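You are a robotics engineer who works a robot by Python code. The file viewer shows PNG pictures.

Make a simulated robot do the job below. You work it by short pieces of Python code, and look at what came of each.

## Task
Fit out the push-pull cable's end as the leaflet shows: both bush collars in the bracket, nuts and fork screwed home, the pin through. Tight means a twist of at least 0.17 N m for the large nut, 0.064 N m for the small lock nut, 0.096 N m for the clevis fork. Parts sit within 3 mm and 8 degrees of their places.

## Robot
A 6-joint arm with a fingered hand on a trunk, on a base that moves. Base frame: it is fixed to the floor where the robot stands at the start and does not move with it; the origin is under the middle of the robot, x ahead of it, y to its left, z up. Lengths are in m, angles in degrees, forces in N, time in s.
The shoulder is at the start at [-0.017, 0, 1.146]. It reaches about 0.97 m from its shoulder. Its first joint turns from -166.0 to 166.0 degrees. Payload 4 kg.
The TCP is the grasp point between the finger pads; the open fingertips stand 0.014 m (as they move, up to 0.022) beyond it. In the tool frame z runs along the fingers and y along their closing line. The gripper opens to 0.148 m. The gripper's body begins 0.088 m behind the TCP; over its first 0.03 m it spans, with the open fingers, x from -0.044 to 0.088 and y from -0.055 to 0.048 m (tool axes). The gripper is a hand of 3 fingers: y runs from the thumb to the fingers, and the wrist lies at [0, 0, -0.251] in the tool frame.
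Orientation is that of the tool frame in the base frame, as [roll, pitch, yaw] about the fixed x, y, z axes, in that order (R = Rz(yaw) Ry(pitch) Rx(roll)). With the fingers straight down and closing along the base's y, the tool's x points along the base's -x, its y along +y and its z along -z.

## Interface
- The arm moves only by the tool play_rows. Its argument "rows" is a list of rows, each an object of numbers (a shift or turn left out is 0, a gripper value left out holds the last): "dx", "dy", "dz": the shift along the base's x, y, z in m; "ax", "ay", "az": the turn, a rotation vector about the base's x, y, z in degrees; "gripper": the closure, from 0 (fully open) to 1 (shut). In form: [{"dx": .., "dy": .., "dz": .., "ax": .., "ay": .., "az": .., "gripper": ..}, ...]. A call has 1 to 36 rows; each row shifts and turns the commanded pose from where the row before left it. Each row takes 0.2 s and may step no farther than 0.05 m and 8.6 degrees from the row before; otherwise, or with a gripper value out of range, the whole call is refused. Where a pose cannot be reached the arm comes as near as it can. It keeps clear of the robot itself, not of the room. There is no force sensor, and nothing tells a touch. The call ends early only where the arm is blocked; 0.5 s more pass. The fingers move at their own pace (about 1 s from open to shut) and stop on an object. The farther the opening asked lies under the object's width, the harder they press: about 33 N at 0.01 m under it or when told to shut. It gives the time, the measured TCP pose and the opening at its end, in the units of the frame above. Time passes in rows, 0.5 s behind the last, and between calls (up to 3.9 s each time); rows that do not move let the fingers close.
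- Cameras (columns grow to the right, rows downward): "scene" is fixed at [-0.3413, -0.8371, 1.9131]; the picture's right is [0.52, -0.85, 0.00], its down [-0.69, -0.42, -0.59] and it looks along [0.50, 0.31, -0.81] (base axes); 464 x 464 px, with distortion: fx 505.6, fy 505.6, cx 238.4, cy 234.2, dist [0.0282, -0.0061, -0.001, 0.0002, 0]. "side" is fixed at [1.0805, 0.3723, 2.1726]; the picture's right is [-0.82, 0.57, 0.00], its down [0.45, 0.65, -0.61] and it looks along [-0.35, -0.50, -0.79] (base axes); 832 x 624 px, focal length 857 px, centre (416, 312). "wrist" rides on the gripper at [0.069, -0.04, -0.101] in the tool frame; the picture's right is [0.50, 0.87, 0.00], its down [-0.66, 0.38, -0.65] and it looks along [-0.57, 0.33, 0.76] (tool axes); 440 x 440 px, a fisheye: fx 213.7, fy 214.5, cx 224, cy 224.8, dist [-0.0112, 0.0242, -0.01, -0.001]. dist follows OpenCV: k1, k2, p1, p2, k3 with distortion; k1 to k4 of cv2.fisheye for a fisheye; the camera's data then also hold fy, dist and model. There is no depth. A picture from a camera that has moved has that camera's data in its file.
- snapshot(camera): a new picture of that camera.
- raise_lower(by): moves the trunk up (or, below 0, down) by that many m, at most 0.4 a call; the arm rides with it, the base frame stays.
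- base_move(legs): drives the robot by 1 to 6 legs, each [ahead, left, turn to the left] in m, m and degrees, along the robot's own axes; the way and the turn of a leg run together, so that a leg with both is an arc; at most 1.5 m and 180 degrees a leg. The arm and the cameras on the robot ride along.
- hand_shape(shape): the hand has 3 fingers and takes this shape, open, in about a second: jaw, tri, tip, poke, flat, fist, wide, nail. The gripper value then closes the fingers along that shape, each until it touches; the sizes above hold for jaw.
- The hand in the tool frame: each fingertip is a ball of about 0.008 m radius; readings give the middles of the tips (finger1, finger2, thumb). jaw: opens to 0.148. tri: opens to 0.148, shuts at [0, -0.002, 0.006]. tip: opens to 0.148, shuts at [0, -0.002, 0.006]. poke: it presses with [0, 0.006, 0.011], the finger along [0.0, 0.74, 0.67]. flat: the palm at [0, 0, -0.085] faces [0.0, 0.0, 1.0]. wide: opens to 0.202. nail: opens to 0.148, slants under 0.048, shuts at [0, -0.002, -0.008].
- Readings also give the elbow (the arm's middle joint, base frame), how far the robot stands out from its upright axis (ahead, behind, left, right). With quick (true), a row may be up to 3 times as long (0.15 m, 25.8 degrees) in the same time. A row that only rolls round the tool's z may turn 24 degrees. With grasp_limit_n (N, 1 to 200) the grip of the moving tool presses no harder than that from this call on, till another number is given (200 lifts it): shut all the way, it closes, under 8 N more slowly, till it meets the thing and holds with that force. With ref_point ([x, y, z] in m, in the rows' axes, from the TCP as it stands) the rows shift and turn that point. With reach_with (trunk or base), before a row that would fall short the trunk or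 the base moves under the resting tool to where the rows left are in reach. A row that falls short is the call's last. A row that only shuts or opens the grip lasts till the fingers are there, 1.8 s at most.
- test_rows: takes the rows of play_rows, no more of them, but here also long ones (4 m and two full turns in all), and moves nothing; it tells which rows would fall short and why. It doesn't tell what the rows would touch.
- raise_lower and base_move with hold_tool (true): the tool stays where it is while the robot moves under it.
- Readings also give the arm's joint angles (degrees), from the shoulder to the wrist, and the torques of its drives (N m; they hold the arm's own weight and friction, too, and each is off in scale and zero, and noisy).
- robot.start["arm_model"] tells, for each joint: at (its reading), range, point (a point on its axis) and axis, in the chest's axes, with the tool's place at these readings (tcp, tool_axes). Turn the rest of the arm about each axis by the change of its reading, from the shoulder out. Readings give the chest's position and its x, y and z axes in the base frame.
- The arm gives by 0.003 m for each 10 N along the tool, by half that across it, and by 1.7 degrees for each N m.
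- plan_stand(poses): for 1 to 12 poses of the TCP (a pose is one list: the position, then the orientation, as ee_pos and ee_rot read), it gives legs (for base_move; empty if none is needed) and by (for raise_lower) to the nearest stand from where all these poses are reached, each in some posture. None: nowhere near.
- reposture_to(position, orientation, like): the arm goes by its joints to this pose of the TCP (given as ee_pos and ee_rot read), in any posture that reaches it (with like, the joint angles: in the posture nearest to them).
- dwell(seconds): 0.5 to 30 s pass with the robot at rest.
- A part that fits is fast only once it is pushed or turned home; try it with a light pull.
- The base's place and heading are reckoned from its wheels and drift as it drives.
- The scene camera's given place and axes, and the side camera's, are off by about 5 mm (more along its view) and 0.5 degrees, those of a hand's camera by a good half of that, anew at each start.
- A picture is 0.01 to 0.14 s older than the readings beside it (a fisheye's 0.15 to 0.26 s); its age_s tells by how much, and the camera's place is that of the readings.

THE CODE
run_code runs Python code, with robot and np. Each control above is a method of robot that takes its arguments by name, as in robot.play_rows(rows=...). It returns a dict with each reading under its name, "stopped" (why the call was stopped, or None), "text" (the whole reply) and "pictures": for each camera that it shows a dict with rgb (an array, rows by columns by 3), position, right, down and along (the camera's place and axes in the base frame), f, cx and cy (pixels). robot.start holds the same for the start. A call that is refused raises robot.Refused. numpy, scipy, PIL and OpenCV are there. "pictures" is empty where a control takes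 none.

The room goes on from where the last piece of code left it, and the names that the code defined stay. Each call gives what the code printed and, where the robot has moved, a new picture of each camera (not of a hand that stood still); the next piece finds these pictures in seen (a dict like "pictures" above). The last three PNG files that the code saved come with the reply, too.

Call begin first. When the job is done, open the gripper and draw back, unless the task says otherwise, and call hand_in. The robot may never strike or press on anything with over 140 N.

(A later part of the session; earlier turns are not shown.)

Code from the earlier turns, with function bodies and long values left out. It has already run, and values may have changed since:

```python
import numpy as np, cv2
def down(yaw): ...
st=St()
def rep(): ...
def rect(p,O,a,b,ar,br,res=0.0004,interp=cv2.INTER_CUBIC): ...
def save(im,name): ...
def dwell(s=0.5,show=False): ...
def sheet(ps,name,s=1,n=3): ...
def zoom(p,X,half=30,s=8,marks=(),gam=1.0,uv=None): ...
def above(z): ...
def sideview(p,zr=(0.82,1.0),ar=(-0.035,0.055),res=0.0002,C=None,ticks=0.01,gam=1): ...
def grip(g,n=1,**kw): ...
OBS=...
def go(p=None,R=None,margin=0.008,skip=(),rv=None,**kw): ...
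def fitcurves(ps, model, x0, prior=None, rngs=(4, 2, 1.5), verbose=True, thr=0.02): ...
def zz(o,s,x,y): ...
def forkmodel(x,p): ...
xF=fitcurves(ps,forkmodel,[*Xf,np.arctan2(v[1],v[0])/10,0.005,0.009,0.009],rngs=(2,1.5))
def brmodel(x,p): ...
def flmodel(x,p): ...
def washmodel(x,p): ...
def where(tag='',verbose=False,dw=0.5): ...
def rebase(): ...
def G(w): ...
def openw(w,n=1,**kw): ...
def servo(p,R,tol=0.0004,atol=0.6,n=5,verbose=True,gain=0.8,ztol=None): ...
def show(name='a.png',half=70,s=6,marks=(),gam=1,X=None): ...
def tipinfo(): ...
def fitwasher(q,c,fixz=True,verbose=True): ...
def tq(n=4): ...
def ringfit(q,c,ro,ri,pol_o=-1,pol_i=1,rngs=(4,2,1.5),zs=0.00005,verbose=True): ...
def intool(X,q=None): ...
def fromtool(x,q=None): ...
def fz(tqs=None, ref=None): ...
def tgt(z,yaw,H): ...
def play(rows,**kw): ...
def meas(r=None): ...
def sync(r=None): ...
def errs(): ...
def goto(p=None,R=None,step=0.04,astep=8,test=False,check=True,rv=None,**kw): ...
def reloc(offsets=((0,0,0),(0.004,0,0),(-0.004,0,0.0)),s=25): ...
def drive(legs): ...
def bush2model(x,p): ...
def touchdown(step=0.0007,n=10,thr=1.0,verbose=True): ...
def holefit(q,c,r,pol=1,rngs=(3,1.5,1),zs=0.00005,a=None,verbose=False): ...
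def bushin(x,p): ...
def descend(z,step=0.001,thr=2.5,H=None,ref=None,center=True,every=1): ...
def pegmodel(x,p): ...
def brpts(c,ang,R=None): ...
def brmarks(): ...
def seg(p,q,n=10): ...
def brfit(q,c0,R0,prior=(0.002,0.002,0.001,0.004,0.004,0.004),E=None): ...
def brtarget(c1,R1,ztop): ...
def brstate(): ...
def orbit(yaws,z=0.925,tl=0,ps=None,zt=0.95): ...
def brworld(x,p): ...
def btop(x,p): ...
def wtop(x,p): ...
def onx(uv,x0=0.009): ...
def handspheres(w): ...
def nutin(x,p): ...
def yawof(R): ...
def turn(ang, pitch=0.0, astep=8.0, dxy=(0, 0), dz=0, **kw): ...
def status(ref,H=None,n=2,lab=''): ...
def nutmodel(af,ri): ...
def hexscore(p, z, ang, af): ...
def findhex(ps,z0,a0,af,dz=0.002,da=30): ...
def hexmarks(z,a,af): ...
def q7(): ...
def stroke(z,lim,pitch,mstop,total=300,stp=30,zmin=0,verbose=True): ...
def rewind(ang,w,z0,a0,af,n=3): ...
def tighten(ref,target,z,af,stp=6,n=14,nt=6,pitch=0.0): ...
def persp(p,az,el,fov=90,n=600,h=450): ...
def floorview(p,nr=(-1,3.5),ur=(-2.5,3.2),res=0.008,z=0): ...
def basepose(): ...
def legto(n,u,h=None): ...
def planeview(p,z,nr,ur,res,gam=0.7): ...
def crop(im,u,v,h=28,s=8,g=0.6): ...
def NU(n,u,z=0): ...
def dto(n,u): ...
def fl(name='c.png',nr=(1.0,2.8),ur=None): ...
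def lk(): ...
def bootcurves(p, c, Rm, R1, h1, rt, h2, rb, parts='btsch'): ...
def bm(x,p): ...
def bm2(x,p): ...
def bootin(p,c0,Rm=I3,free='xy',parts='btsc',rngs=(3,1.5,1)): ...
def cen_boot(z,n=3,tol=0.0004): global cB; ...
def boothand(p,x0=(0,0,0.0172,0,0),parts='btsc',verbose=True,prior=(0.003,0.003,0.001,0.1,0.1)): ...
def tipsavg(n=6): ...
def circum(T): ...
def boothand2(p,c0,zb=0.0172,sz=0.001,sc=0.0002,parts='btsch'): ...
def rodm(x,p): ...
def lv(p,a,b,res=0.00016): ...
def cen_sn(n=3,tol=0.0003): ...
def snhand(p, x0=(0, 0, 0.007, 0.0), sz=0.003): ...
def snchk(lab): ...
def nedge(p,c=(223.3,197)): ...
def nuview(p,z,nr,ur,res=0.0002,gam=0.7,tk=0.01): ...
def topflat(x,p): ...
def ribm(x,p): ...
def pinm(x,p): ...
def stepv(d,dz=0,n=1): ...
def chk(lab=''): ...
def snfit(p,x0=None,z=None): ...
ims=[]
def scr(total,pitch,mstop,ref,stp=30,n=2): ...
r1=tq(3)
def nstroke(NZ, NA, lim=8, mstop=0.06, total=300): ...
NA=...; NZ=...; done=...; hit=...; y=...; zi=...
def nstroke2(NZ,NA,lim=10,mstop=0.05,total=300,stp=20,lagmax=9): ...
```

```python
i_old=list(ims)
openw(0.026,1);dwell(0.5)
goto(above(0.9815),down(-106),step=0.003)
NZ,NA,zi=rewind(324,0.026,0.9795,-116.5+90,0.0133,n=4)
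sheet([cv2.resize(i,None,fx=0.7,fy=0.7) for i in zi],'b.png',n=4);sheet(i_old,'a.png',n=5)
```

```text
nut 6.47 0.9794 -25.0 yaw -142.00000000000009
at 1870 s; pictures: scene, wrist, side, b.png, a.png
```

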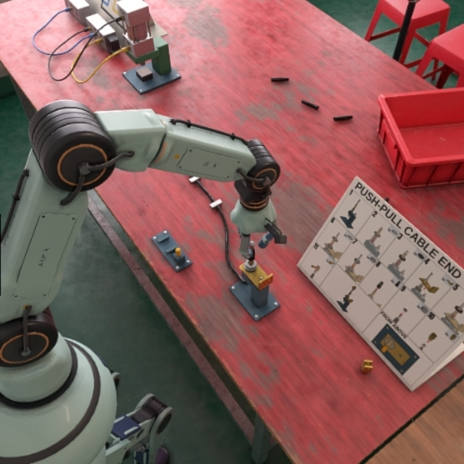

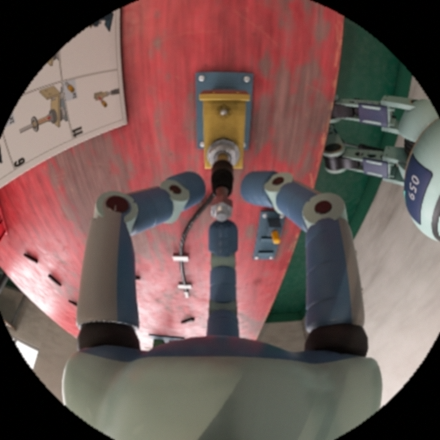

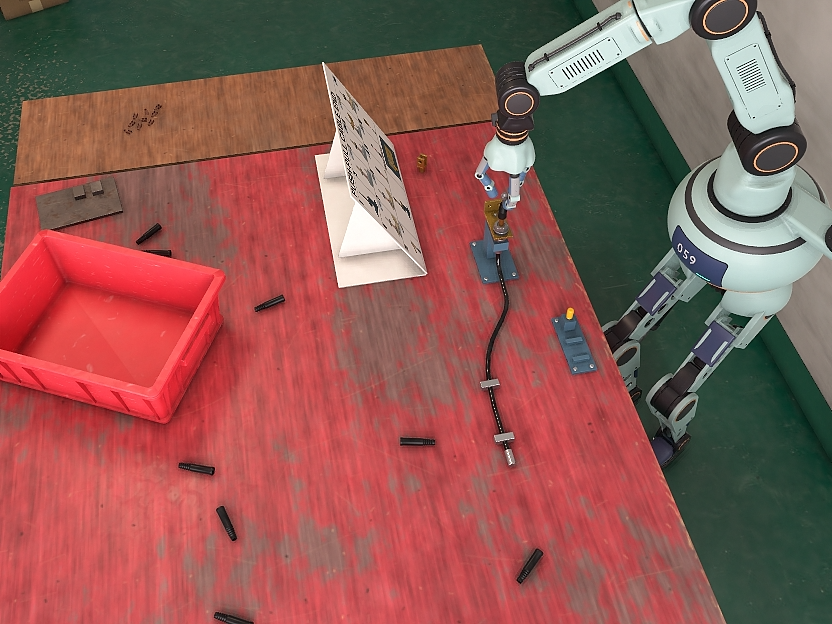

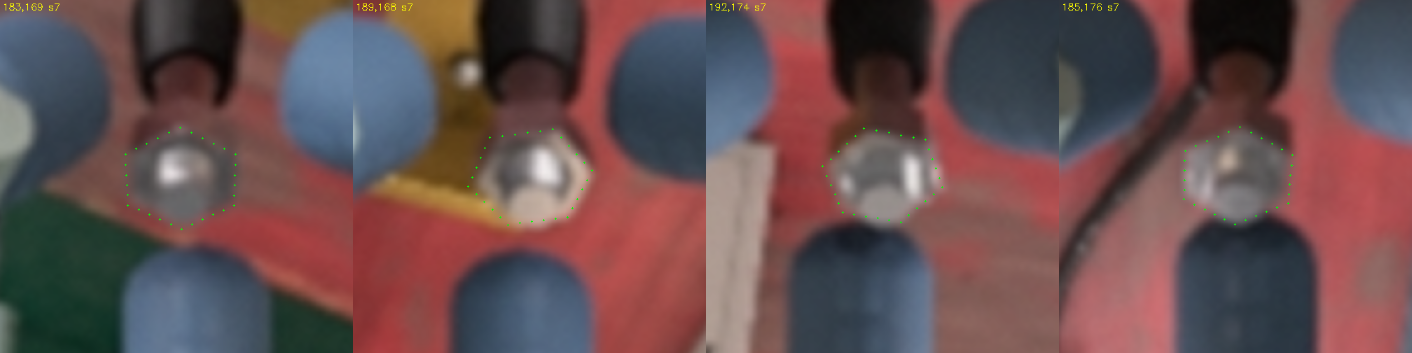

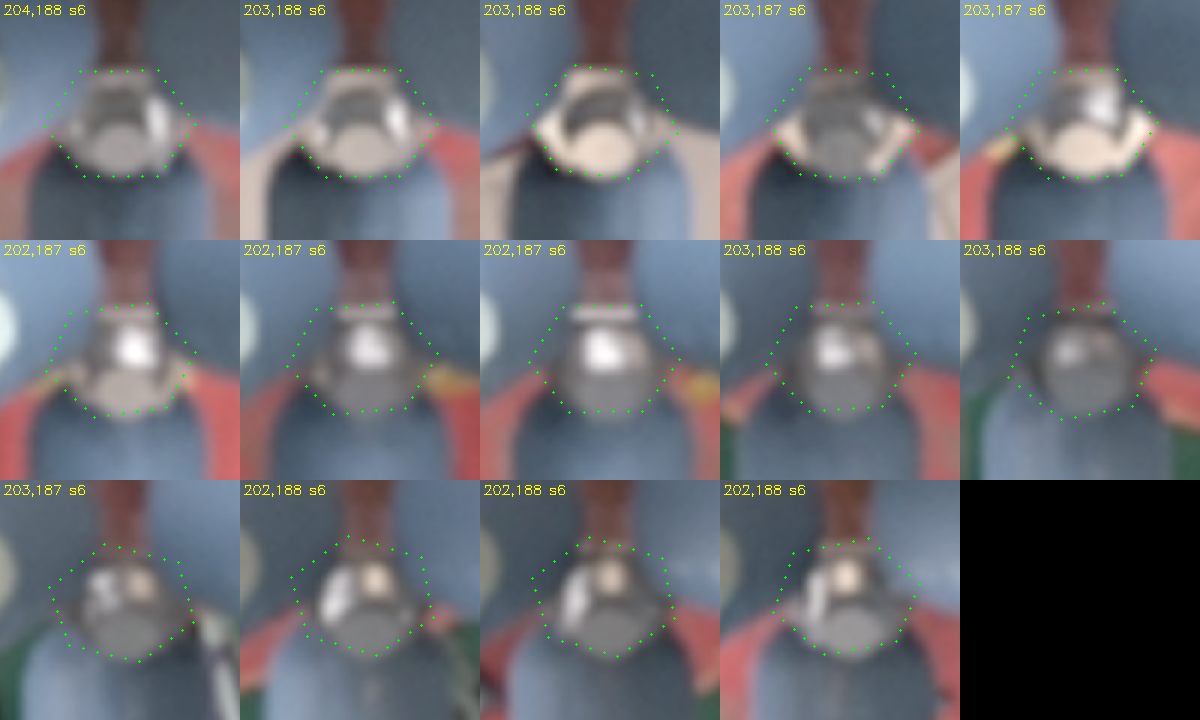

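```python
y,done,hit,ref=nstroke2(NZ,NA,lim=12,mstop=0.045,total=270,stp=15)
sheet(ims[-10:],'a.png',n=5);print(y,done,hit)
```

```text
grip q7 -127.5 yaw -175.3/-175.0 cmdz 0.9814 z 0.9812 xy [-0.5  0.4] F [-0.5  0.3 -0.7] M7 -0.005 w 0.0096 r [11.8 11.8 12.7] z [6.  6.6 6.2]
 15 q7 -112.5 yaw 169.6/170.0 cmdz 0.9813 z 0.9813 xy [-0.2  0.1] F [ 0.1  0.2 -0.3] M7 0.000 w 0.0095 r [11.8 11.5 12.7] z [6.  6.1 6.2]
      lag -16.5 score 6.0
 30 q7 -97.6 yaw 154.7/155.0 cmdz 0.9813 z 0.9813 xy [0.1 0. ] F [ 0.2  0.5 -0.3] M7 0.007 w 0.0092 r [11.8 11.5 12.7] z [6.  6.1 6.2]
      lag -7.5 score 5.6
 45 q7 -83.0 yaw 139.9/140.0 cmdz 0.9812 z 0.9813 xy [0.  0.3] F [0.4 0.2 0.1] M7 0.000 w 0.0091 r [11.8 11.5 12.7] z [6.  6.1 6.2]
      lag 10.5 score 5.6
 60 q7 -67.9 yaw 124.6/125.0 cmdz 0.9812 z 0.9812 xy [0.2 0.4] F [ 1.   0.3 -2. ] M7 -0.003 w 0.0101 r [11.8 11.5 12.1] z [6.  6.1 5.6]
      lag 12.5 score 5.9
 75 q7 -53.0 yaw 109.6/110.0 cmdz 0.9809 z 0.9806 xy [0.2 0.2] F [ 0.9  0.8 -0.5] M7 0.013 w 0.0104 r [11.8 12.  12.1] z [6.  4.6 5.6]
      lag -9.0 score 6.9
 90 q7 -38.4 yaw 94.8/95.0 cmdz 0.9808 z 0.9805 xy [0.1 0.2] F [ 2.2  1.2 -2.2] M7 -0.007 w 0.0104 r [11.8 12.  12.1] z [6.  4.6 5.6]
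      lag 22.5 score 6.6
105 q7 -23.2 yaw 79.7/80.0 cmdz 0.9805 z 0.9805 xy [ 0.6 -0.2] F [-0.4  1.7 -0.1] M7 -0.010 w 0.0101 r [11.8 12.  12.7] z [6.  4.6 6.2]
      lag 12.5 score 6.2
120 q7 -8.5 yaw 64.9/65.0 cmdz 0.9805 z 0.9803 xy [ 0.2 -0.3] F [ 0.7  1.  -0. ] M7 0.013 w 0.0102 r [11.8 11.7 12.1] z [6.  6.2 5.1]
      lag 9.5 score 7.4
135 q7 6.8 yaw 49.7/50.0 cmdz 0.9804 z 0.9804 xy [0.8 0. ] F [ 0.8 -0.  -0.2] M7 0.007 w 0.0103 r [11.8 12.8 12.1] z [6.  5.7 5.1]
      lag 12.0 score 5.8
150 q7 21.7 yaw 34.8/35.0 cmdz 0.9804 z 0.9804 xy [ 0.9 -0.5] F [ 0.2 -0.1  0.1] M7 -0.003 w 0.0105 r [11.8 12.5 12.1] z [6.  5.2 5.1]
      lag 16.0 score 5.4
165 q7 36.8 yaw 19.8/20.0 cmdz 0.9803 z 0.9805 xy [ 1.  -0.3] F [0.1 0.  0. ] M7 0.000 w 0.0105 r [11.8 12.5 12.1] z [6.  5.2 5.1]
      lag 4.0 score 5.3
180 q7 51.9 yaw 4.7/5.0 cmdz 0.9803 z 0.9804 xy [ 0.7 -0.2] F [ 1.1 -2.3 -0.7] M7 0.007 w 0.0109 r [11.6 12.2 12.1] z [5.2 5.3 5.1]
      lag 7.0 score 5.2
195 q7 67.1 yaw -10.5/-10.0 cmdz 0.9802 z 0.9802 xy [-0.  -0.1] F [ 0.4 -1.1  0.4] M7 0.000 w 0.0105 r [11.8 11.7 12.1] z [5.8 6.5 5.1]
      lag 0.5 score 5.2
210 q7 82.1 yaw -25.3/-25.0 cmdz 0.9802 z 0.9803 xy [ 0.1 -0.3] F [ 0.3 -1.2 -0.4] M7 0.007 w 0.0100 r [11.8 12.  12.1] z [5.8 5.8 5.1]
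      lag -17.0 score 4.6
225 q7 97.3 yaw -40.5/-40.0 cmdz 0.9801 z 0.9803 xy [-0.1 -0.6] F [ 0.1 -0.2  0.4] M7 0.000 w 0.0097 r [11.4 12.  12.2] z [6.4 5.9 6. ]
      lag -19.0 score 4.4
240 q7 112.3 yaw -55.2/-55.0 cmdz 0.9801 z 0.9800 xy [ 0.2 -0.1] F [-1.8 -1.7 -0.3] M7 0.003 w 0.0103 r [11.4 12.9 10.6] z [6.3 4.5 5.2]
      lag -0.5 score 4.3
255 q7 127.2 yaw -70.3/-70.0 cmdz 0.9800 z 0.9802 xy [-0.5 -0.2] F [ 0.6 -2.4 -1.5] M7 0.003 w 0.0106 r [11.4 12.  12.1] z [6.3 5.3 5.6]
      lag -19.0 score 4.3
270 q7 142.3 yaw -85.4/-85.0 cmdz 0.9798 z 0.9798 xy [-0.4 -0.4] F [ 0.1 -1.2 -0.1] M7 0.000 w 0.0105 r [11.7 12.  13.5] z [6.2 5.3 5.6]
      lag -19.0 score 4.5
185.0 270 False
at 1924 s; pictures: scene, wrist, side, a.png
```

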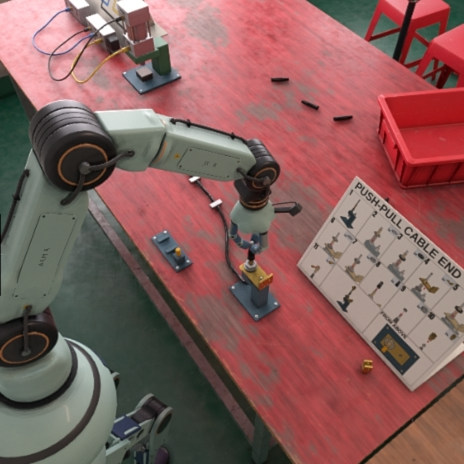

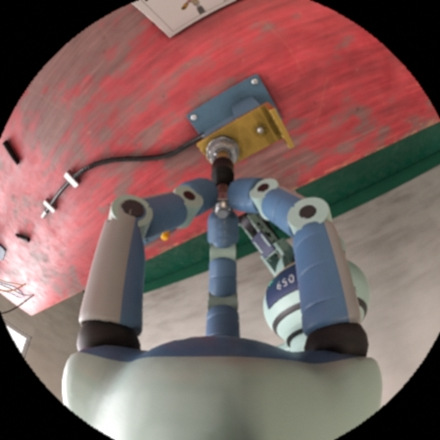

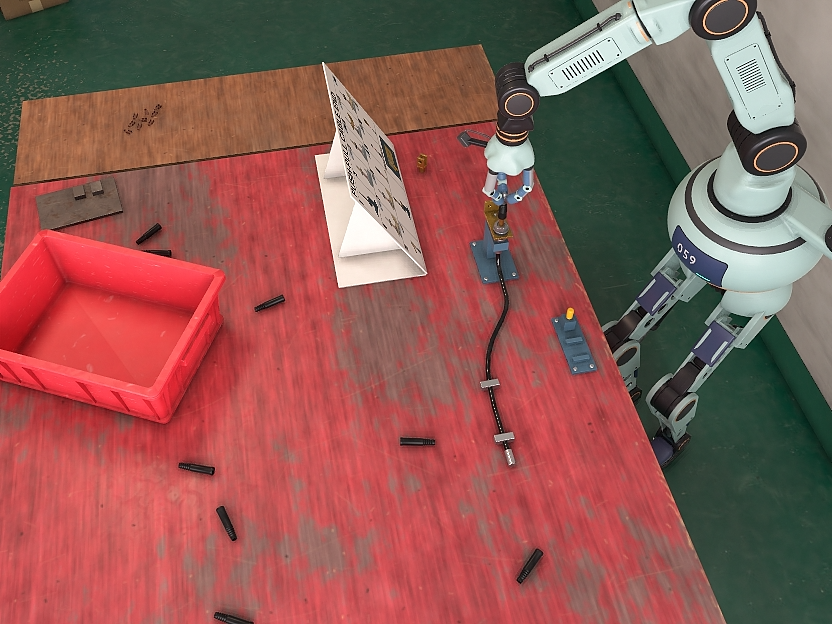

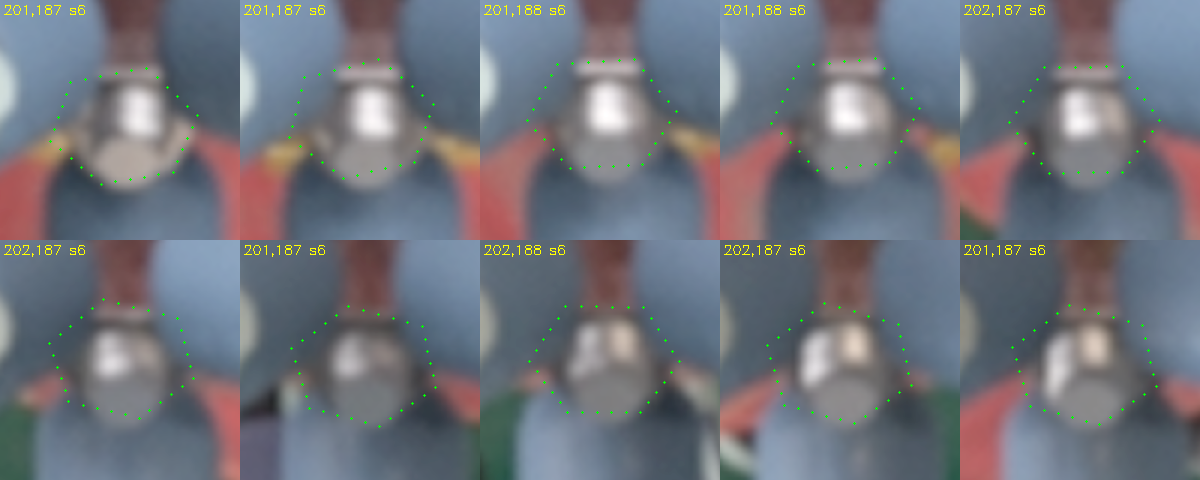

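```python
NZ,NA,zi=rewind(300,0.026,0.9785,y-done+90,0.0133,n=4)
sheet([cv2.resize(i,None,fx=0.7,fy=0.7) for i in zi],'b.png',n=4)
def nstroke3(NZ,NA,lim=12,mstop=0.04,stp=20,ymax=224,ymin=-100):
    y=ymax-((ymax-(NA+90))%60)
    goto(above(NZ+0.002),down(y),step=0.003)
    servo(above(NZ+0.002),st.R,n=3,tol=0.0004,verbose=False)
    ref=tq(6);grip(1.0,grasp_limit_n=lim);F,M=status(ref,lab='grip');done=0;ims.clear()
    while y-done-stp>=ymin:
        dz=np.clip(F[2],-4,4)*0.00012 if abs(F[2])>1.2 else 0
        turn(stp,0.00125,dz=dz,astep=5);done+=stp;F,M=status(ref,n=3,lab=f'{done:3.0f}')
        ims.append(zoom(st.last,above(NZ),20,6,gam=0.7))
        if M>mstop: return y,done,True,ref
    return y,done,False,ref
y,done,hit,ref=nstroke3(NZ,NA)
sheet(ims[-10:],'a.png',n=5);print(y,done,hit)
```

```text
nut 6.6 0.9784 2.5 yaw -145.00000000000003
grip q7 -155.1 yaw -147.8/-147.5 cmdz 0.9804 z 0.9795 xy [-0.9  0.6] F [-0.5 -0.6 -1. ] M7 0.015 w 0.0107 r [11.4 11.7 12.9] z [5.8 5.1 4.4]
 20 q7 -135.1 yaw -167.7/-167.5 cmdz 0.9803 z 0.9803 xy [-0.5  1.2] F [-0.9 -1.2 -2.3] M7 0.008 w 0.0098 r [11.3 11.7 13.6] z [5.8 5.1 6. ]
 40 q7 -115.2 yaw 172.5/172.5 cmdz 0.9800 z 0.9801 xy [-0.3  0.9] F [ 0.4 -0.7 -0.7] M7 0.052 w 0.0094 r [11.3 11.7 13.6] z [5.8 5.1 6. ]
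212.5 40 True
at 1950 s; pictures: scene, wrist, side, b.png, a.png
```

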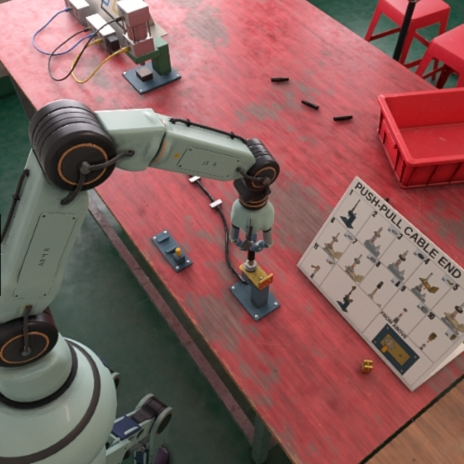

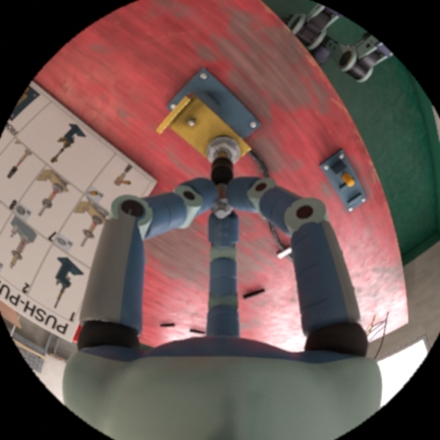

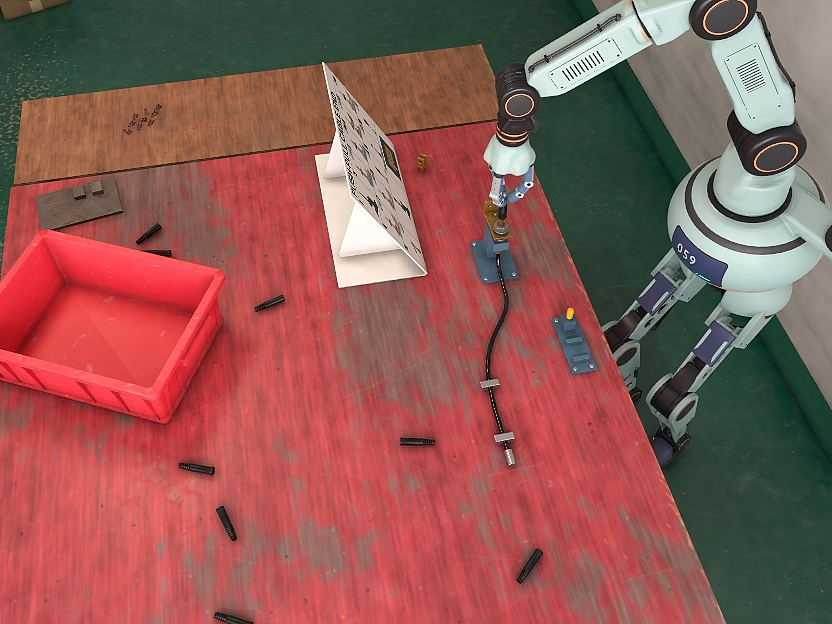

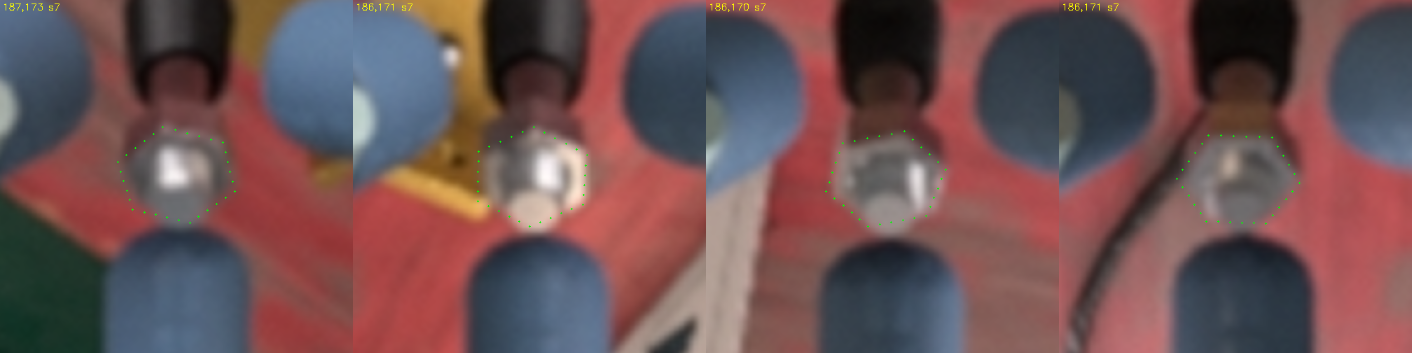

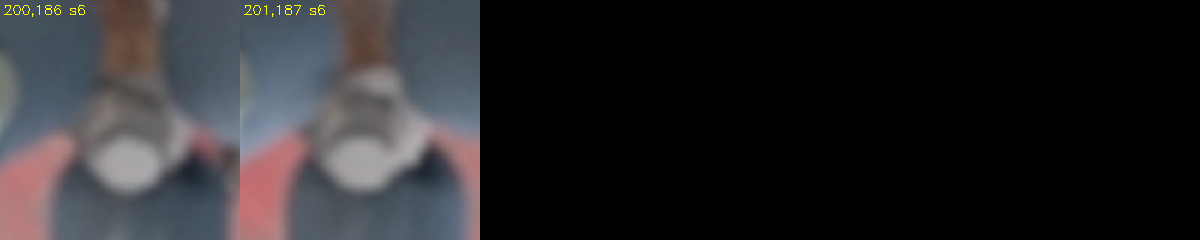

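```python
F,M=status(ref,n=8,lab='now')
grip(1.0,grasp_limit_n=22);F,M=status(ref,n=8,lab='22N')
ims=[]
for i in range(10):
    if M>0.098: break
    turn(3,0,astep=1.5);F,M=status(ref,n=8,lab=str(i));ims.append(zoom(st.last,above(NZ),20,6,gam=0.7))
if ims: sheet(ims,'a.png',n=5)
```

```text
now q7 -115.3 yaw 172.5/172.5 cmdz 0.9800 z 0.9801 xy [-0.3  0.9] F [ 0.4 -0.9 -0.7] M7 0.055 w 0.0095 r [11.3 11.7 13.6] z [5.8 5.1 6. ]
22N q7 -115.2 yaw 172.6/172.5 cmdz 0.9800 z 0.9798 xy [-0.7  0.6] F [-0.6 -1.4 -1.6] M7 0.060 w 0.0098 r [10.6 11.5 12.5] z [5.9 5.1 4.7]
0 q7 -112.4 yaw 169.6/169.5 cmdz 0.9800 z 0.9801 xy [-0.5  0.8] F [ 1.  -2.4 -2.9] M7 0.070 w 0.0096 r [10.6 12.  12.5] z [5.9 4.9 4.7]
1 q7 -109.2 yaw 166.5/166.5 cmdz 0.9800 z 0.9801 xy [-0.5  0.8] F [ 1.4 -2.7 -3.1] M7 0.081 w 0.0096 r [10.6 12.  12.5] z [5.9 4.9 4.7]
2 q7 -106.3 yaw 163.4/163.5 cmdz 0.9800 z 0.9800 xy [-0.4  0.5] F [ 0.3 -0.2 -3.1] M7 0.090 w 0.0095 r [10.6 12.  12.5] z [5.9 4.9 4.7]
3 q7 -103.2 yaw 160.5/160.5 cmdz 0.9800 z 0.9801 xy [-0.4  0.9] F [ 1.3 -2.5 -3.2] M7 0.106 w 0.0094 r [10.6 12.  12.5] z [5.9 4.9 4.7]
at 1978 s; pictures: scene, wrist, side, a.png
```

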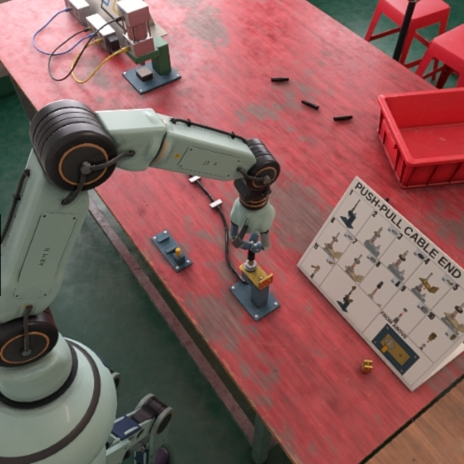

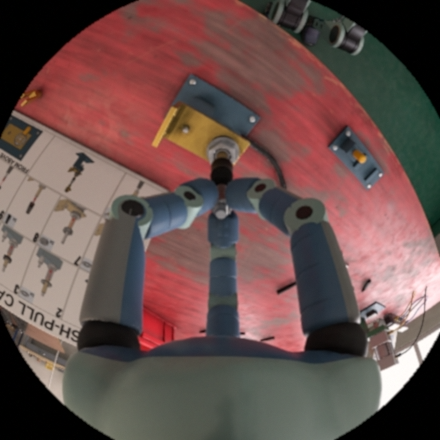

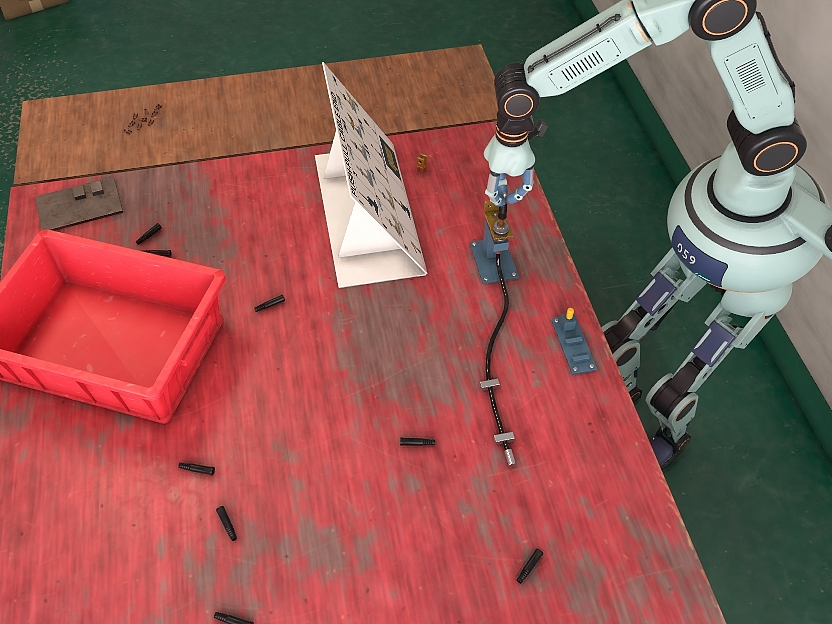

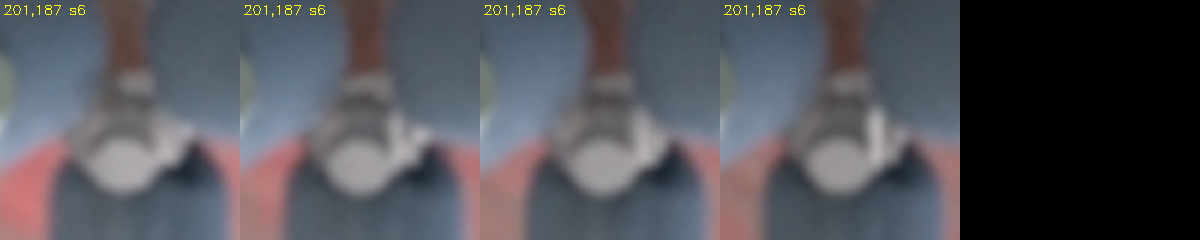

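```python
T1=tq(8)
turn(-2,0,astep=2)
openw(0.028,1);dwell(0.5);T0=tq(8);print('torque step',T1[6]-T0[6],'zero vs ref',T0[6]-ref[6])
ps=[]
for y in (162,200,120,80):
    goto(above(0.981),down(y));where();ps.append(st.last)
s_,NZ,NA=findhex(ps,0.9783,160.5+90+3,0.0133);print(s_,NZ,NA)
sheet([zoom(p,above(NZ),26,7,hexmarks(NZ,NA,0.0133),gam=0.8) for p in ps],'a.png',n=4)
sheet([sideview(p,zr=(0.93,1.0),ar=(-0.02,0.02),res=0.00012,gam=0.7) for p in ps],'b.png',n=4)
```

```text
torque step 0.09999999999999999 zero vs ref 0.005000000000000001
6.9438324 0.9787999999999997 261.0
at 1996 s; pictures: scene, wrist, side, a.png, b.png
```

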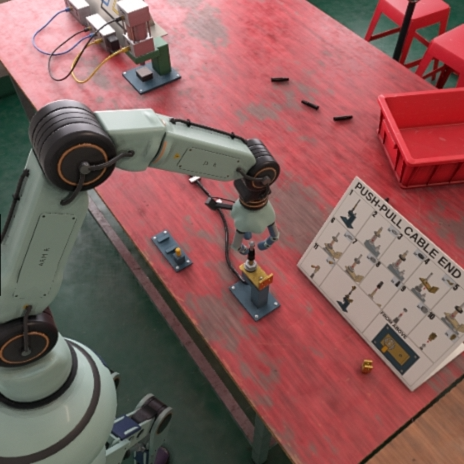

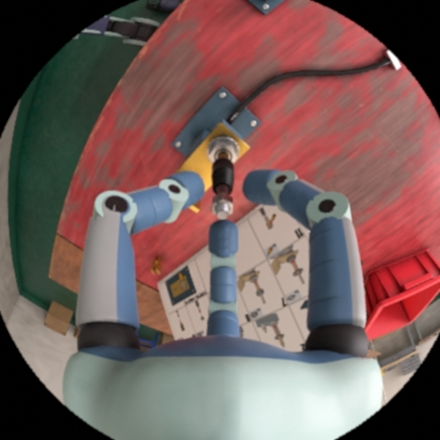

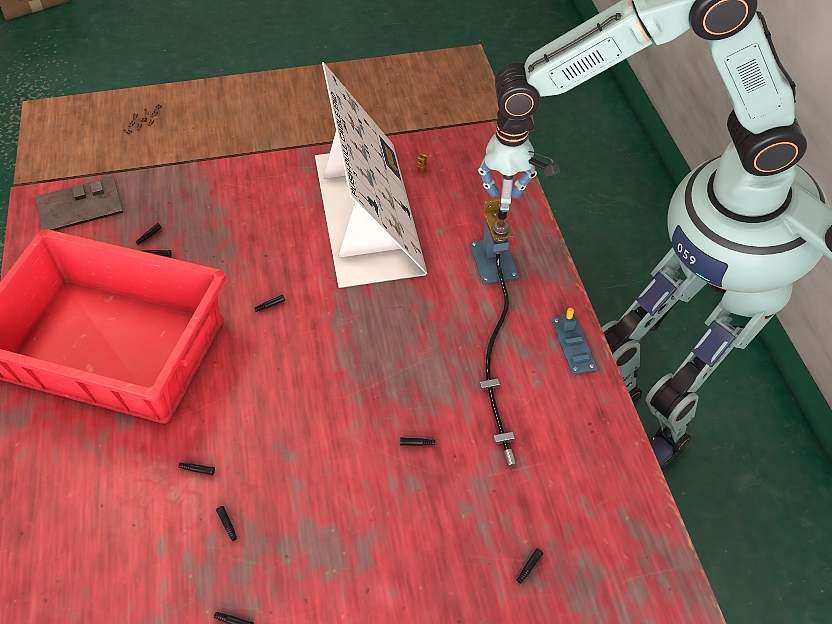

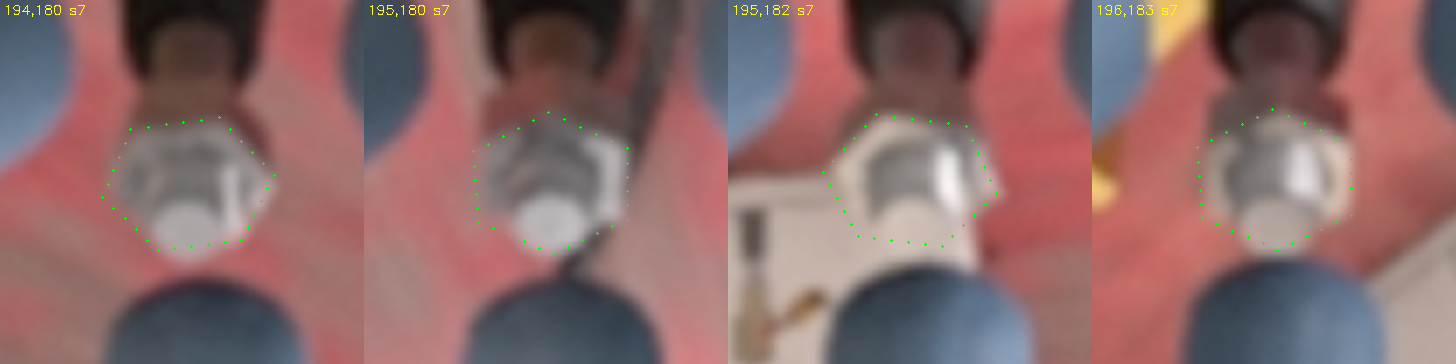

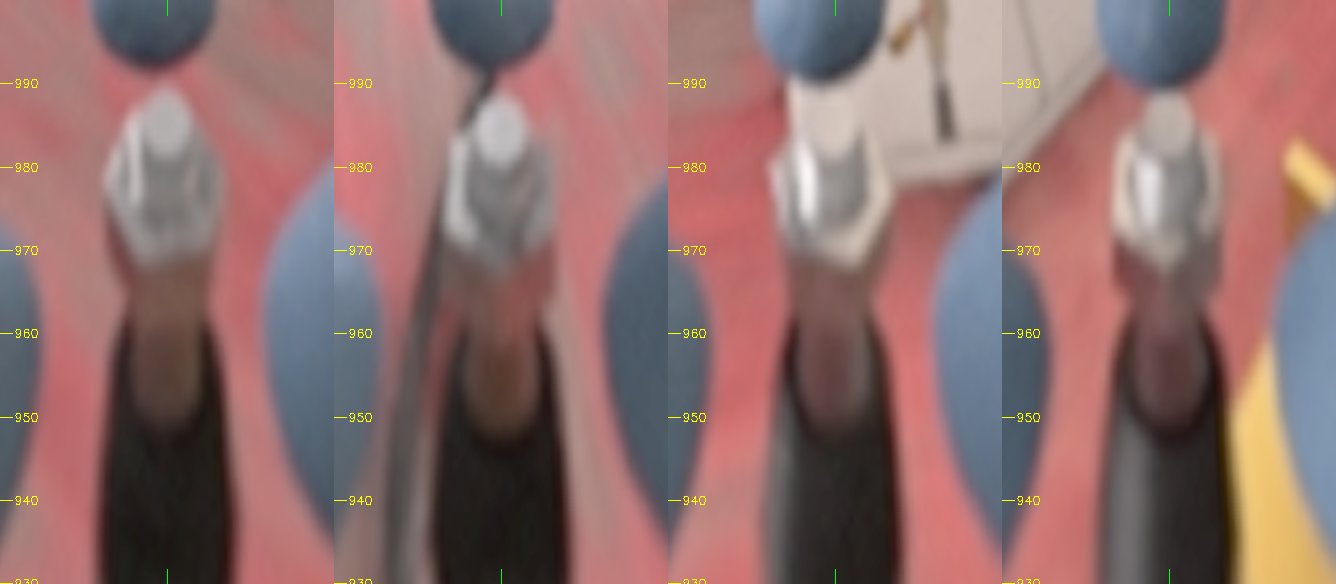

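```python
SNZ,SNA=NZ,NA
openw(0.06,2)
OBS['rod']=(above(0.85),above(0.978),0.009)
go(above(1.03),down(80),margin=0.003,step=0.02)
FK=np.array([xF[0],xF[1],0.8043])
go([FK[0]-0.02,FK[1],1.03],down(80))
go([FK[0],FK[1],0.85],down(80))
PF=[]
for y,z in ((80,0.80),(125,0.80),(170,0.80),(40,0.81),(0,0.84)):
    try:
        go([FK[0],FK[1],z],down(y),margin=0.006);where();PF.append(st.last);print(y,st.last['n'])
    except Exception as ex: print(y,str(ex)[:200])
xf=fitcurves(PF,forkmodel,xF,rngs=(3,2,1.5,1));print(np.degrees(xf[3]*10))
sheet([zoom(p,FK-[0,0,0.018],42,6,gam=0.7,marks=[c[0] for c in forkmodel(xf,p)]) for p in PF],'a.png',n=3);rep()
```

```text
80 12
125 28
170 15
40 30
0 92
fit [ 0.2026 -0.8627  0.8049  0.0436  0.0045  0.0091  0.0091] med 0.3 n 188
24.96830359236734
t 2013.0 pos [0.2258, -0.8767, 0.8387] rot [179.9, -0.1, -5.1] w 0.0602 | cmd [ 0.2026 -0.8632  0.84  ] [180.   0.   0.] 
  q [56.7, 63.8, 0.0, 42.8, 8.5, 68.2, 31.4] tq [3.32, -26.17, 0.2, -6.5, 0.04, 0.03, -0.02] tips [[0.0332, 0.0186, 0.0062], [-0.0326, 0.0197, 0.0065], [-0.0008, -0.0383, 0.0067]]
at 2013 s; pictures: scene, wrist, side, a.png
```

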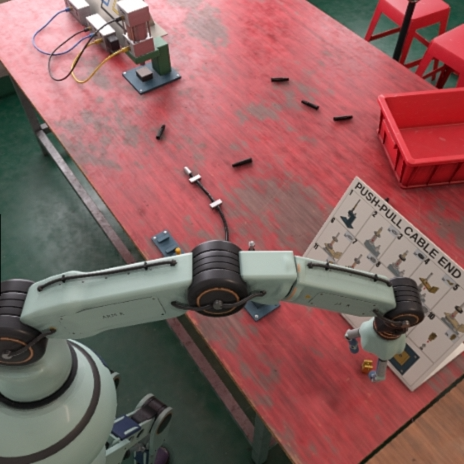

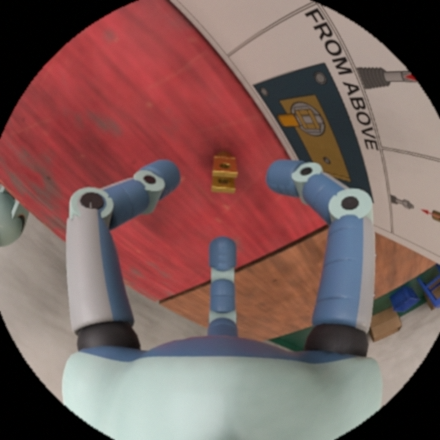

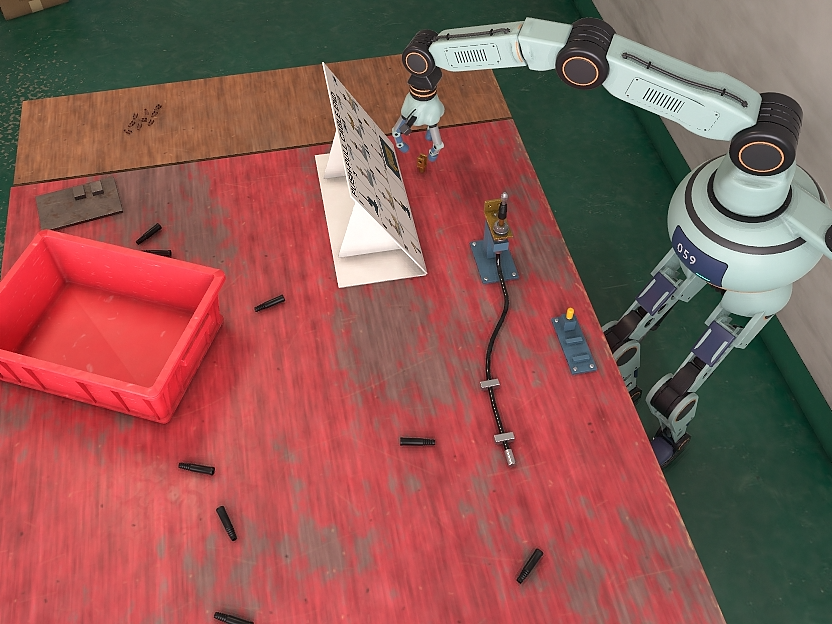

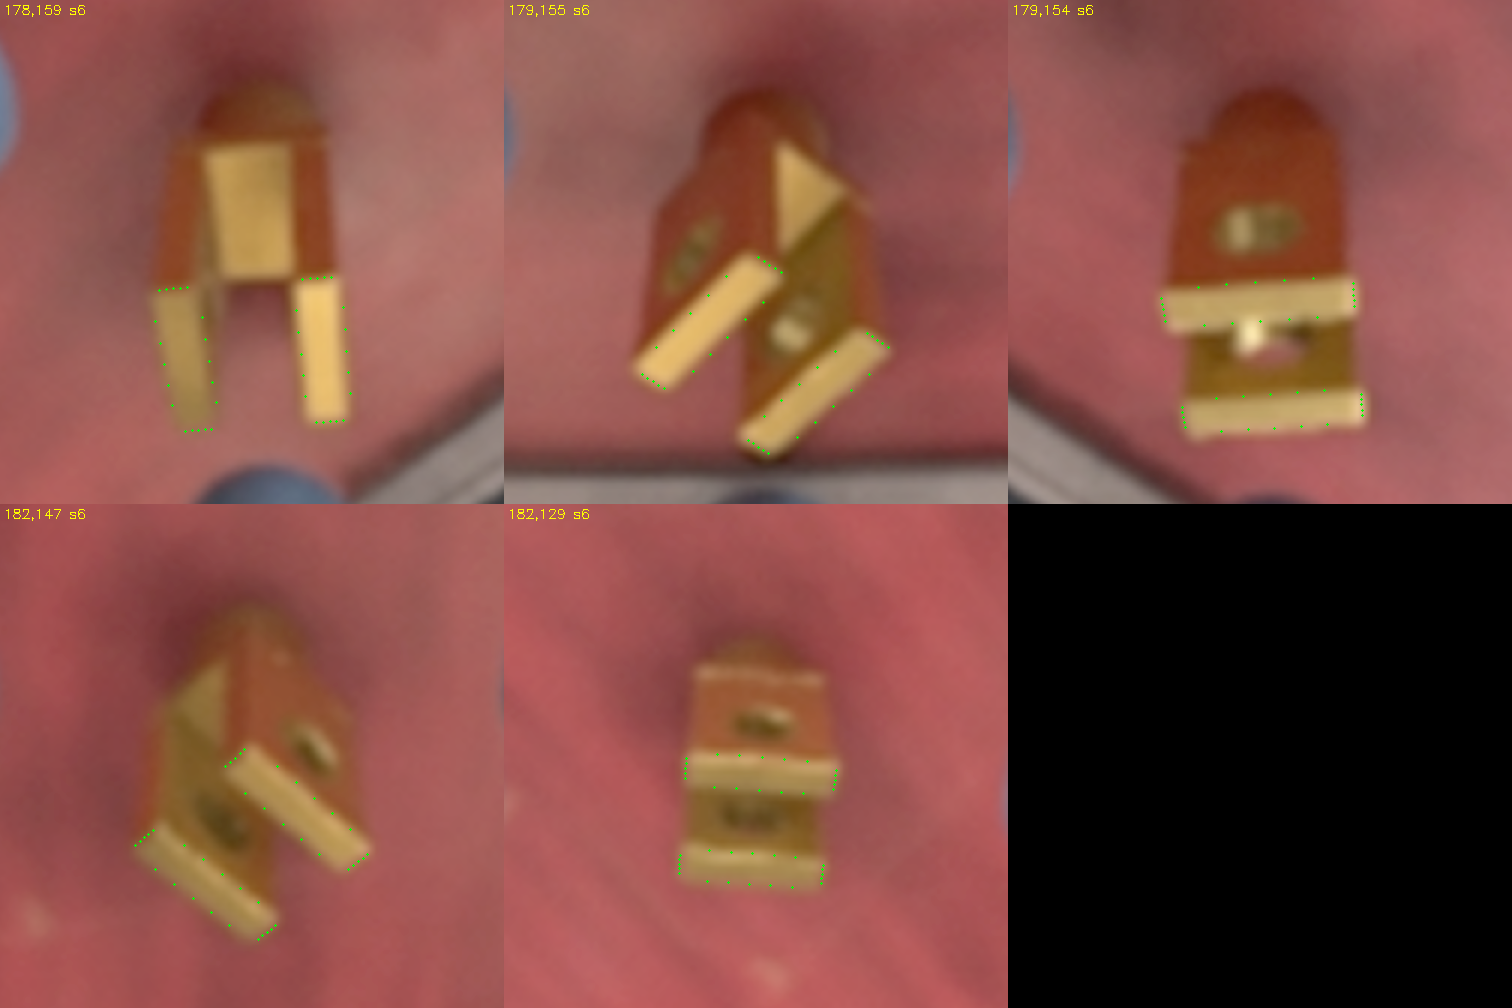

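```python
FZ=0.8049
def ffit(p,x0,z=None,rngs=(3,1.5,1),verbose=False):
    z=x0[2] if z is None else z
    x=fitcurves([p],lambda x,p:forkmodel(np.r_[x[:2],z,x[2],xf[4:]],p),[x0[0],x0[1],x0[3]],rngs=rngs,verbose=verbose);return np.r_[x[:2],z,x[2],xf[4:]]
def face(p,x,k,zr,res=0.0001,gam=0.7):
    a=x[3]*10+k*np.pi/2;d=np.array([np.cos(a),np.sin(a),0]);e=np.cross([0,0,1],d)
    im=rect(p,np.array([x[0],x[1],x[2]])+d*0.009,e,[0,0,1],(-0.016,0.016),zr,res);im=(255*(im/255.)**gam).astype(np.uint8)
    for z in np.arange(np.ceil(zr[0]/0.005)*0.005,zr[1],0.005):
        y=int(round((zr[1]-z)/res));cv2.line(im,(0,y),(25,y),(255,255,0),1);cv2.putText(im,f'{z*1000:.0f}',(27,y+4),0,0.4,(255,255,0),1)
    c=im.shape[1]//2;cv2.line(im,(c,0),(c,15),(0,255,0),1);cv2.line(im,(c,im.shape[0]-15),(c,im.shape[0]),(0,255,0),1)
    return im
xs_=[ffit(p,xf) for p in PF]
for x in xs_: print(x[:2],np.degrees(x[3]*10))
save(np.hstack([face(PF[0],xs_[0],1,(-0.05,0.005)),face(PF[2],xs_[2],2,(-0.05,0.005)),face(PF[1],xs_[1],2,(-0.05,0.005)),face(PF[4],xs_[4],0,(-0.05,0.005))]),'a.png')
p=PF[4];save(np.hstack([lv(p,(0.28,0.36),(0.02,0.085),0.0001),lv(p,(0.34,0.42),(0.10,0.165),0.0001)]),'b.png')
```

```text
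[ 0.2024 -0.8629] 25.318989471405448
[ 0.2022 -0.863 ] 24.983919844680035
[ 0.2028 -0.8624] 24.95159340311558
[ 0.2026 -0.8626] 25.06715680800491
[ 0.2027 -0.8627] 24.287818879928615
at 2013 s; pictures: a.png, b.png
```

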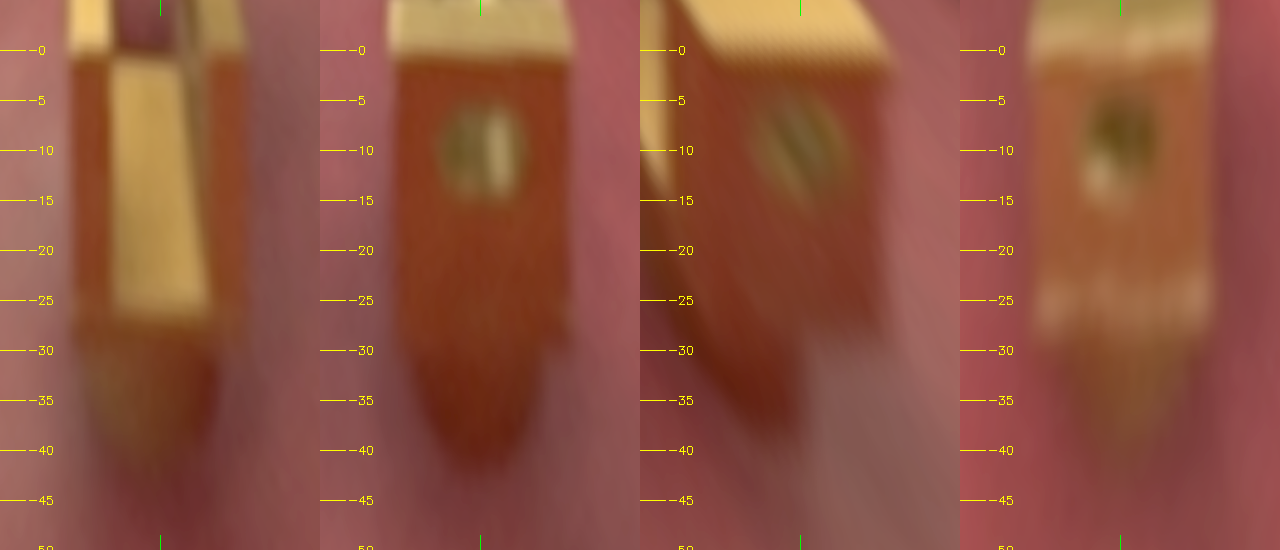

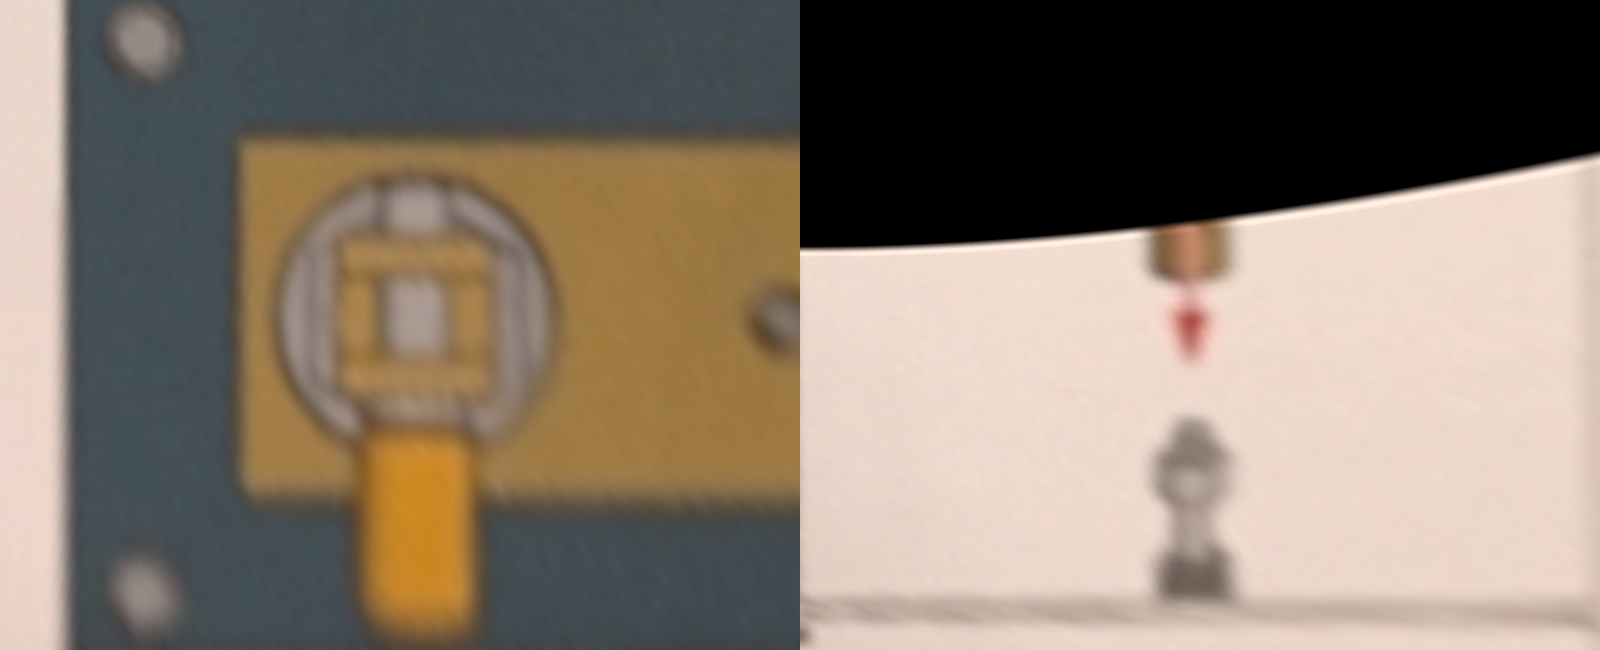

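```python
xf[2]=FZ
go([FK[0],FK[1],0.85],down(175.1),rv=np.array([0,0,175.1]))
openw(0.036);dwell(1.0);print(tipinfo())
def cen_f(n=3,tol=0.0004):
    global xf
    for k in range(n+1):
        t,R=where();x=ffit(st.last,xf);d=x[:2]-t[:2];print('off',(d*1000).round(2),'z',t[2].round(4),st.last['n'],round(yawof(R),1),np.degrees(x[3]*10).round(1))
        if np.hypot(*d)<tol or k==n: break
        play([dict(dx=0.8*d[0],dy=0.8*d[1])])
    return x
goto([FK[0],FK[1],0.825],step=0.01);cen_f(2)
goto([st.p[0],st.p[1],0.791],step=0.006);x=cen_f(3)
save(zoom(st.last,FK-[0,0,0.015],50,7,gam=0.7,marks=[c[0] for c in forkmodel(x,st.last)]),'a.png');rep()
```

```text
w 0.0368 r [25.6 25.9 25.8] z [5.8 4.8 6.2]
off [0.73 0.62] z 0.8259 52 174.7 25.2
off [-0.05  0.07] z 0.8262 53 174.7 24.2
off [0.82 0.25] z 0.7924 8 174.8 25.0
off [-0.06 -0.3 ] z 0.7924 9 174.7 25.2
t 2025.3 pos [0.2265, -0.8763, 0.7913] rot [-179.8, -0.3, 170.0] w 0.0368 | cmd [ 0.2039 -0.8625  0.791 ] [180.    0.  175.1] 
  q [56.1, 68.4, 0.0, 41.3, 8.2, 65.3, -143.3] tq [3.47, -26.71, 0.06, -6.38, -0.02, 0.0, 0.03] tips [[0.0222, 0.0127, 0.0058], [-0.0224, 0.013, 0.0048], [0.0005, -0.0258, 0.0062]]
at 2025 s; pictures: scene, wrist, side, a.png
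```

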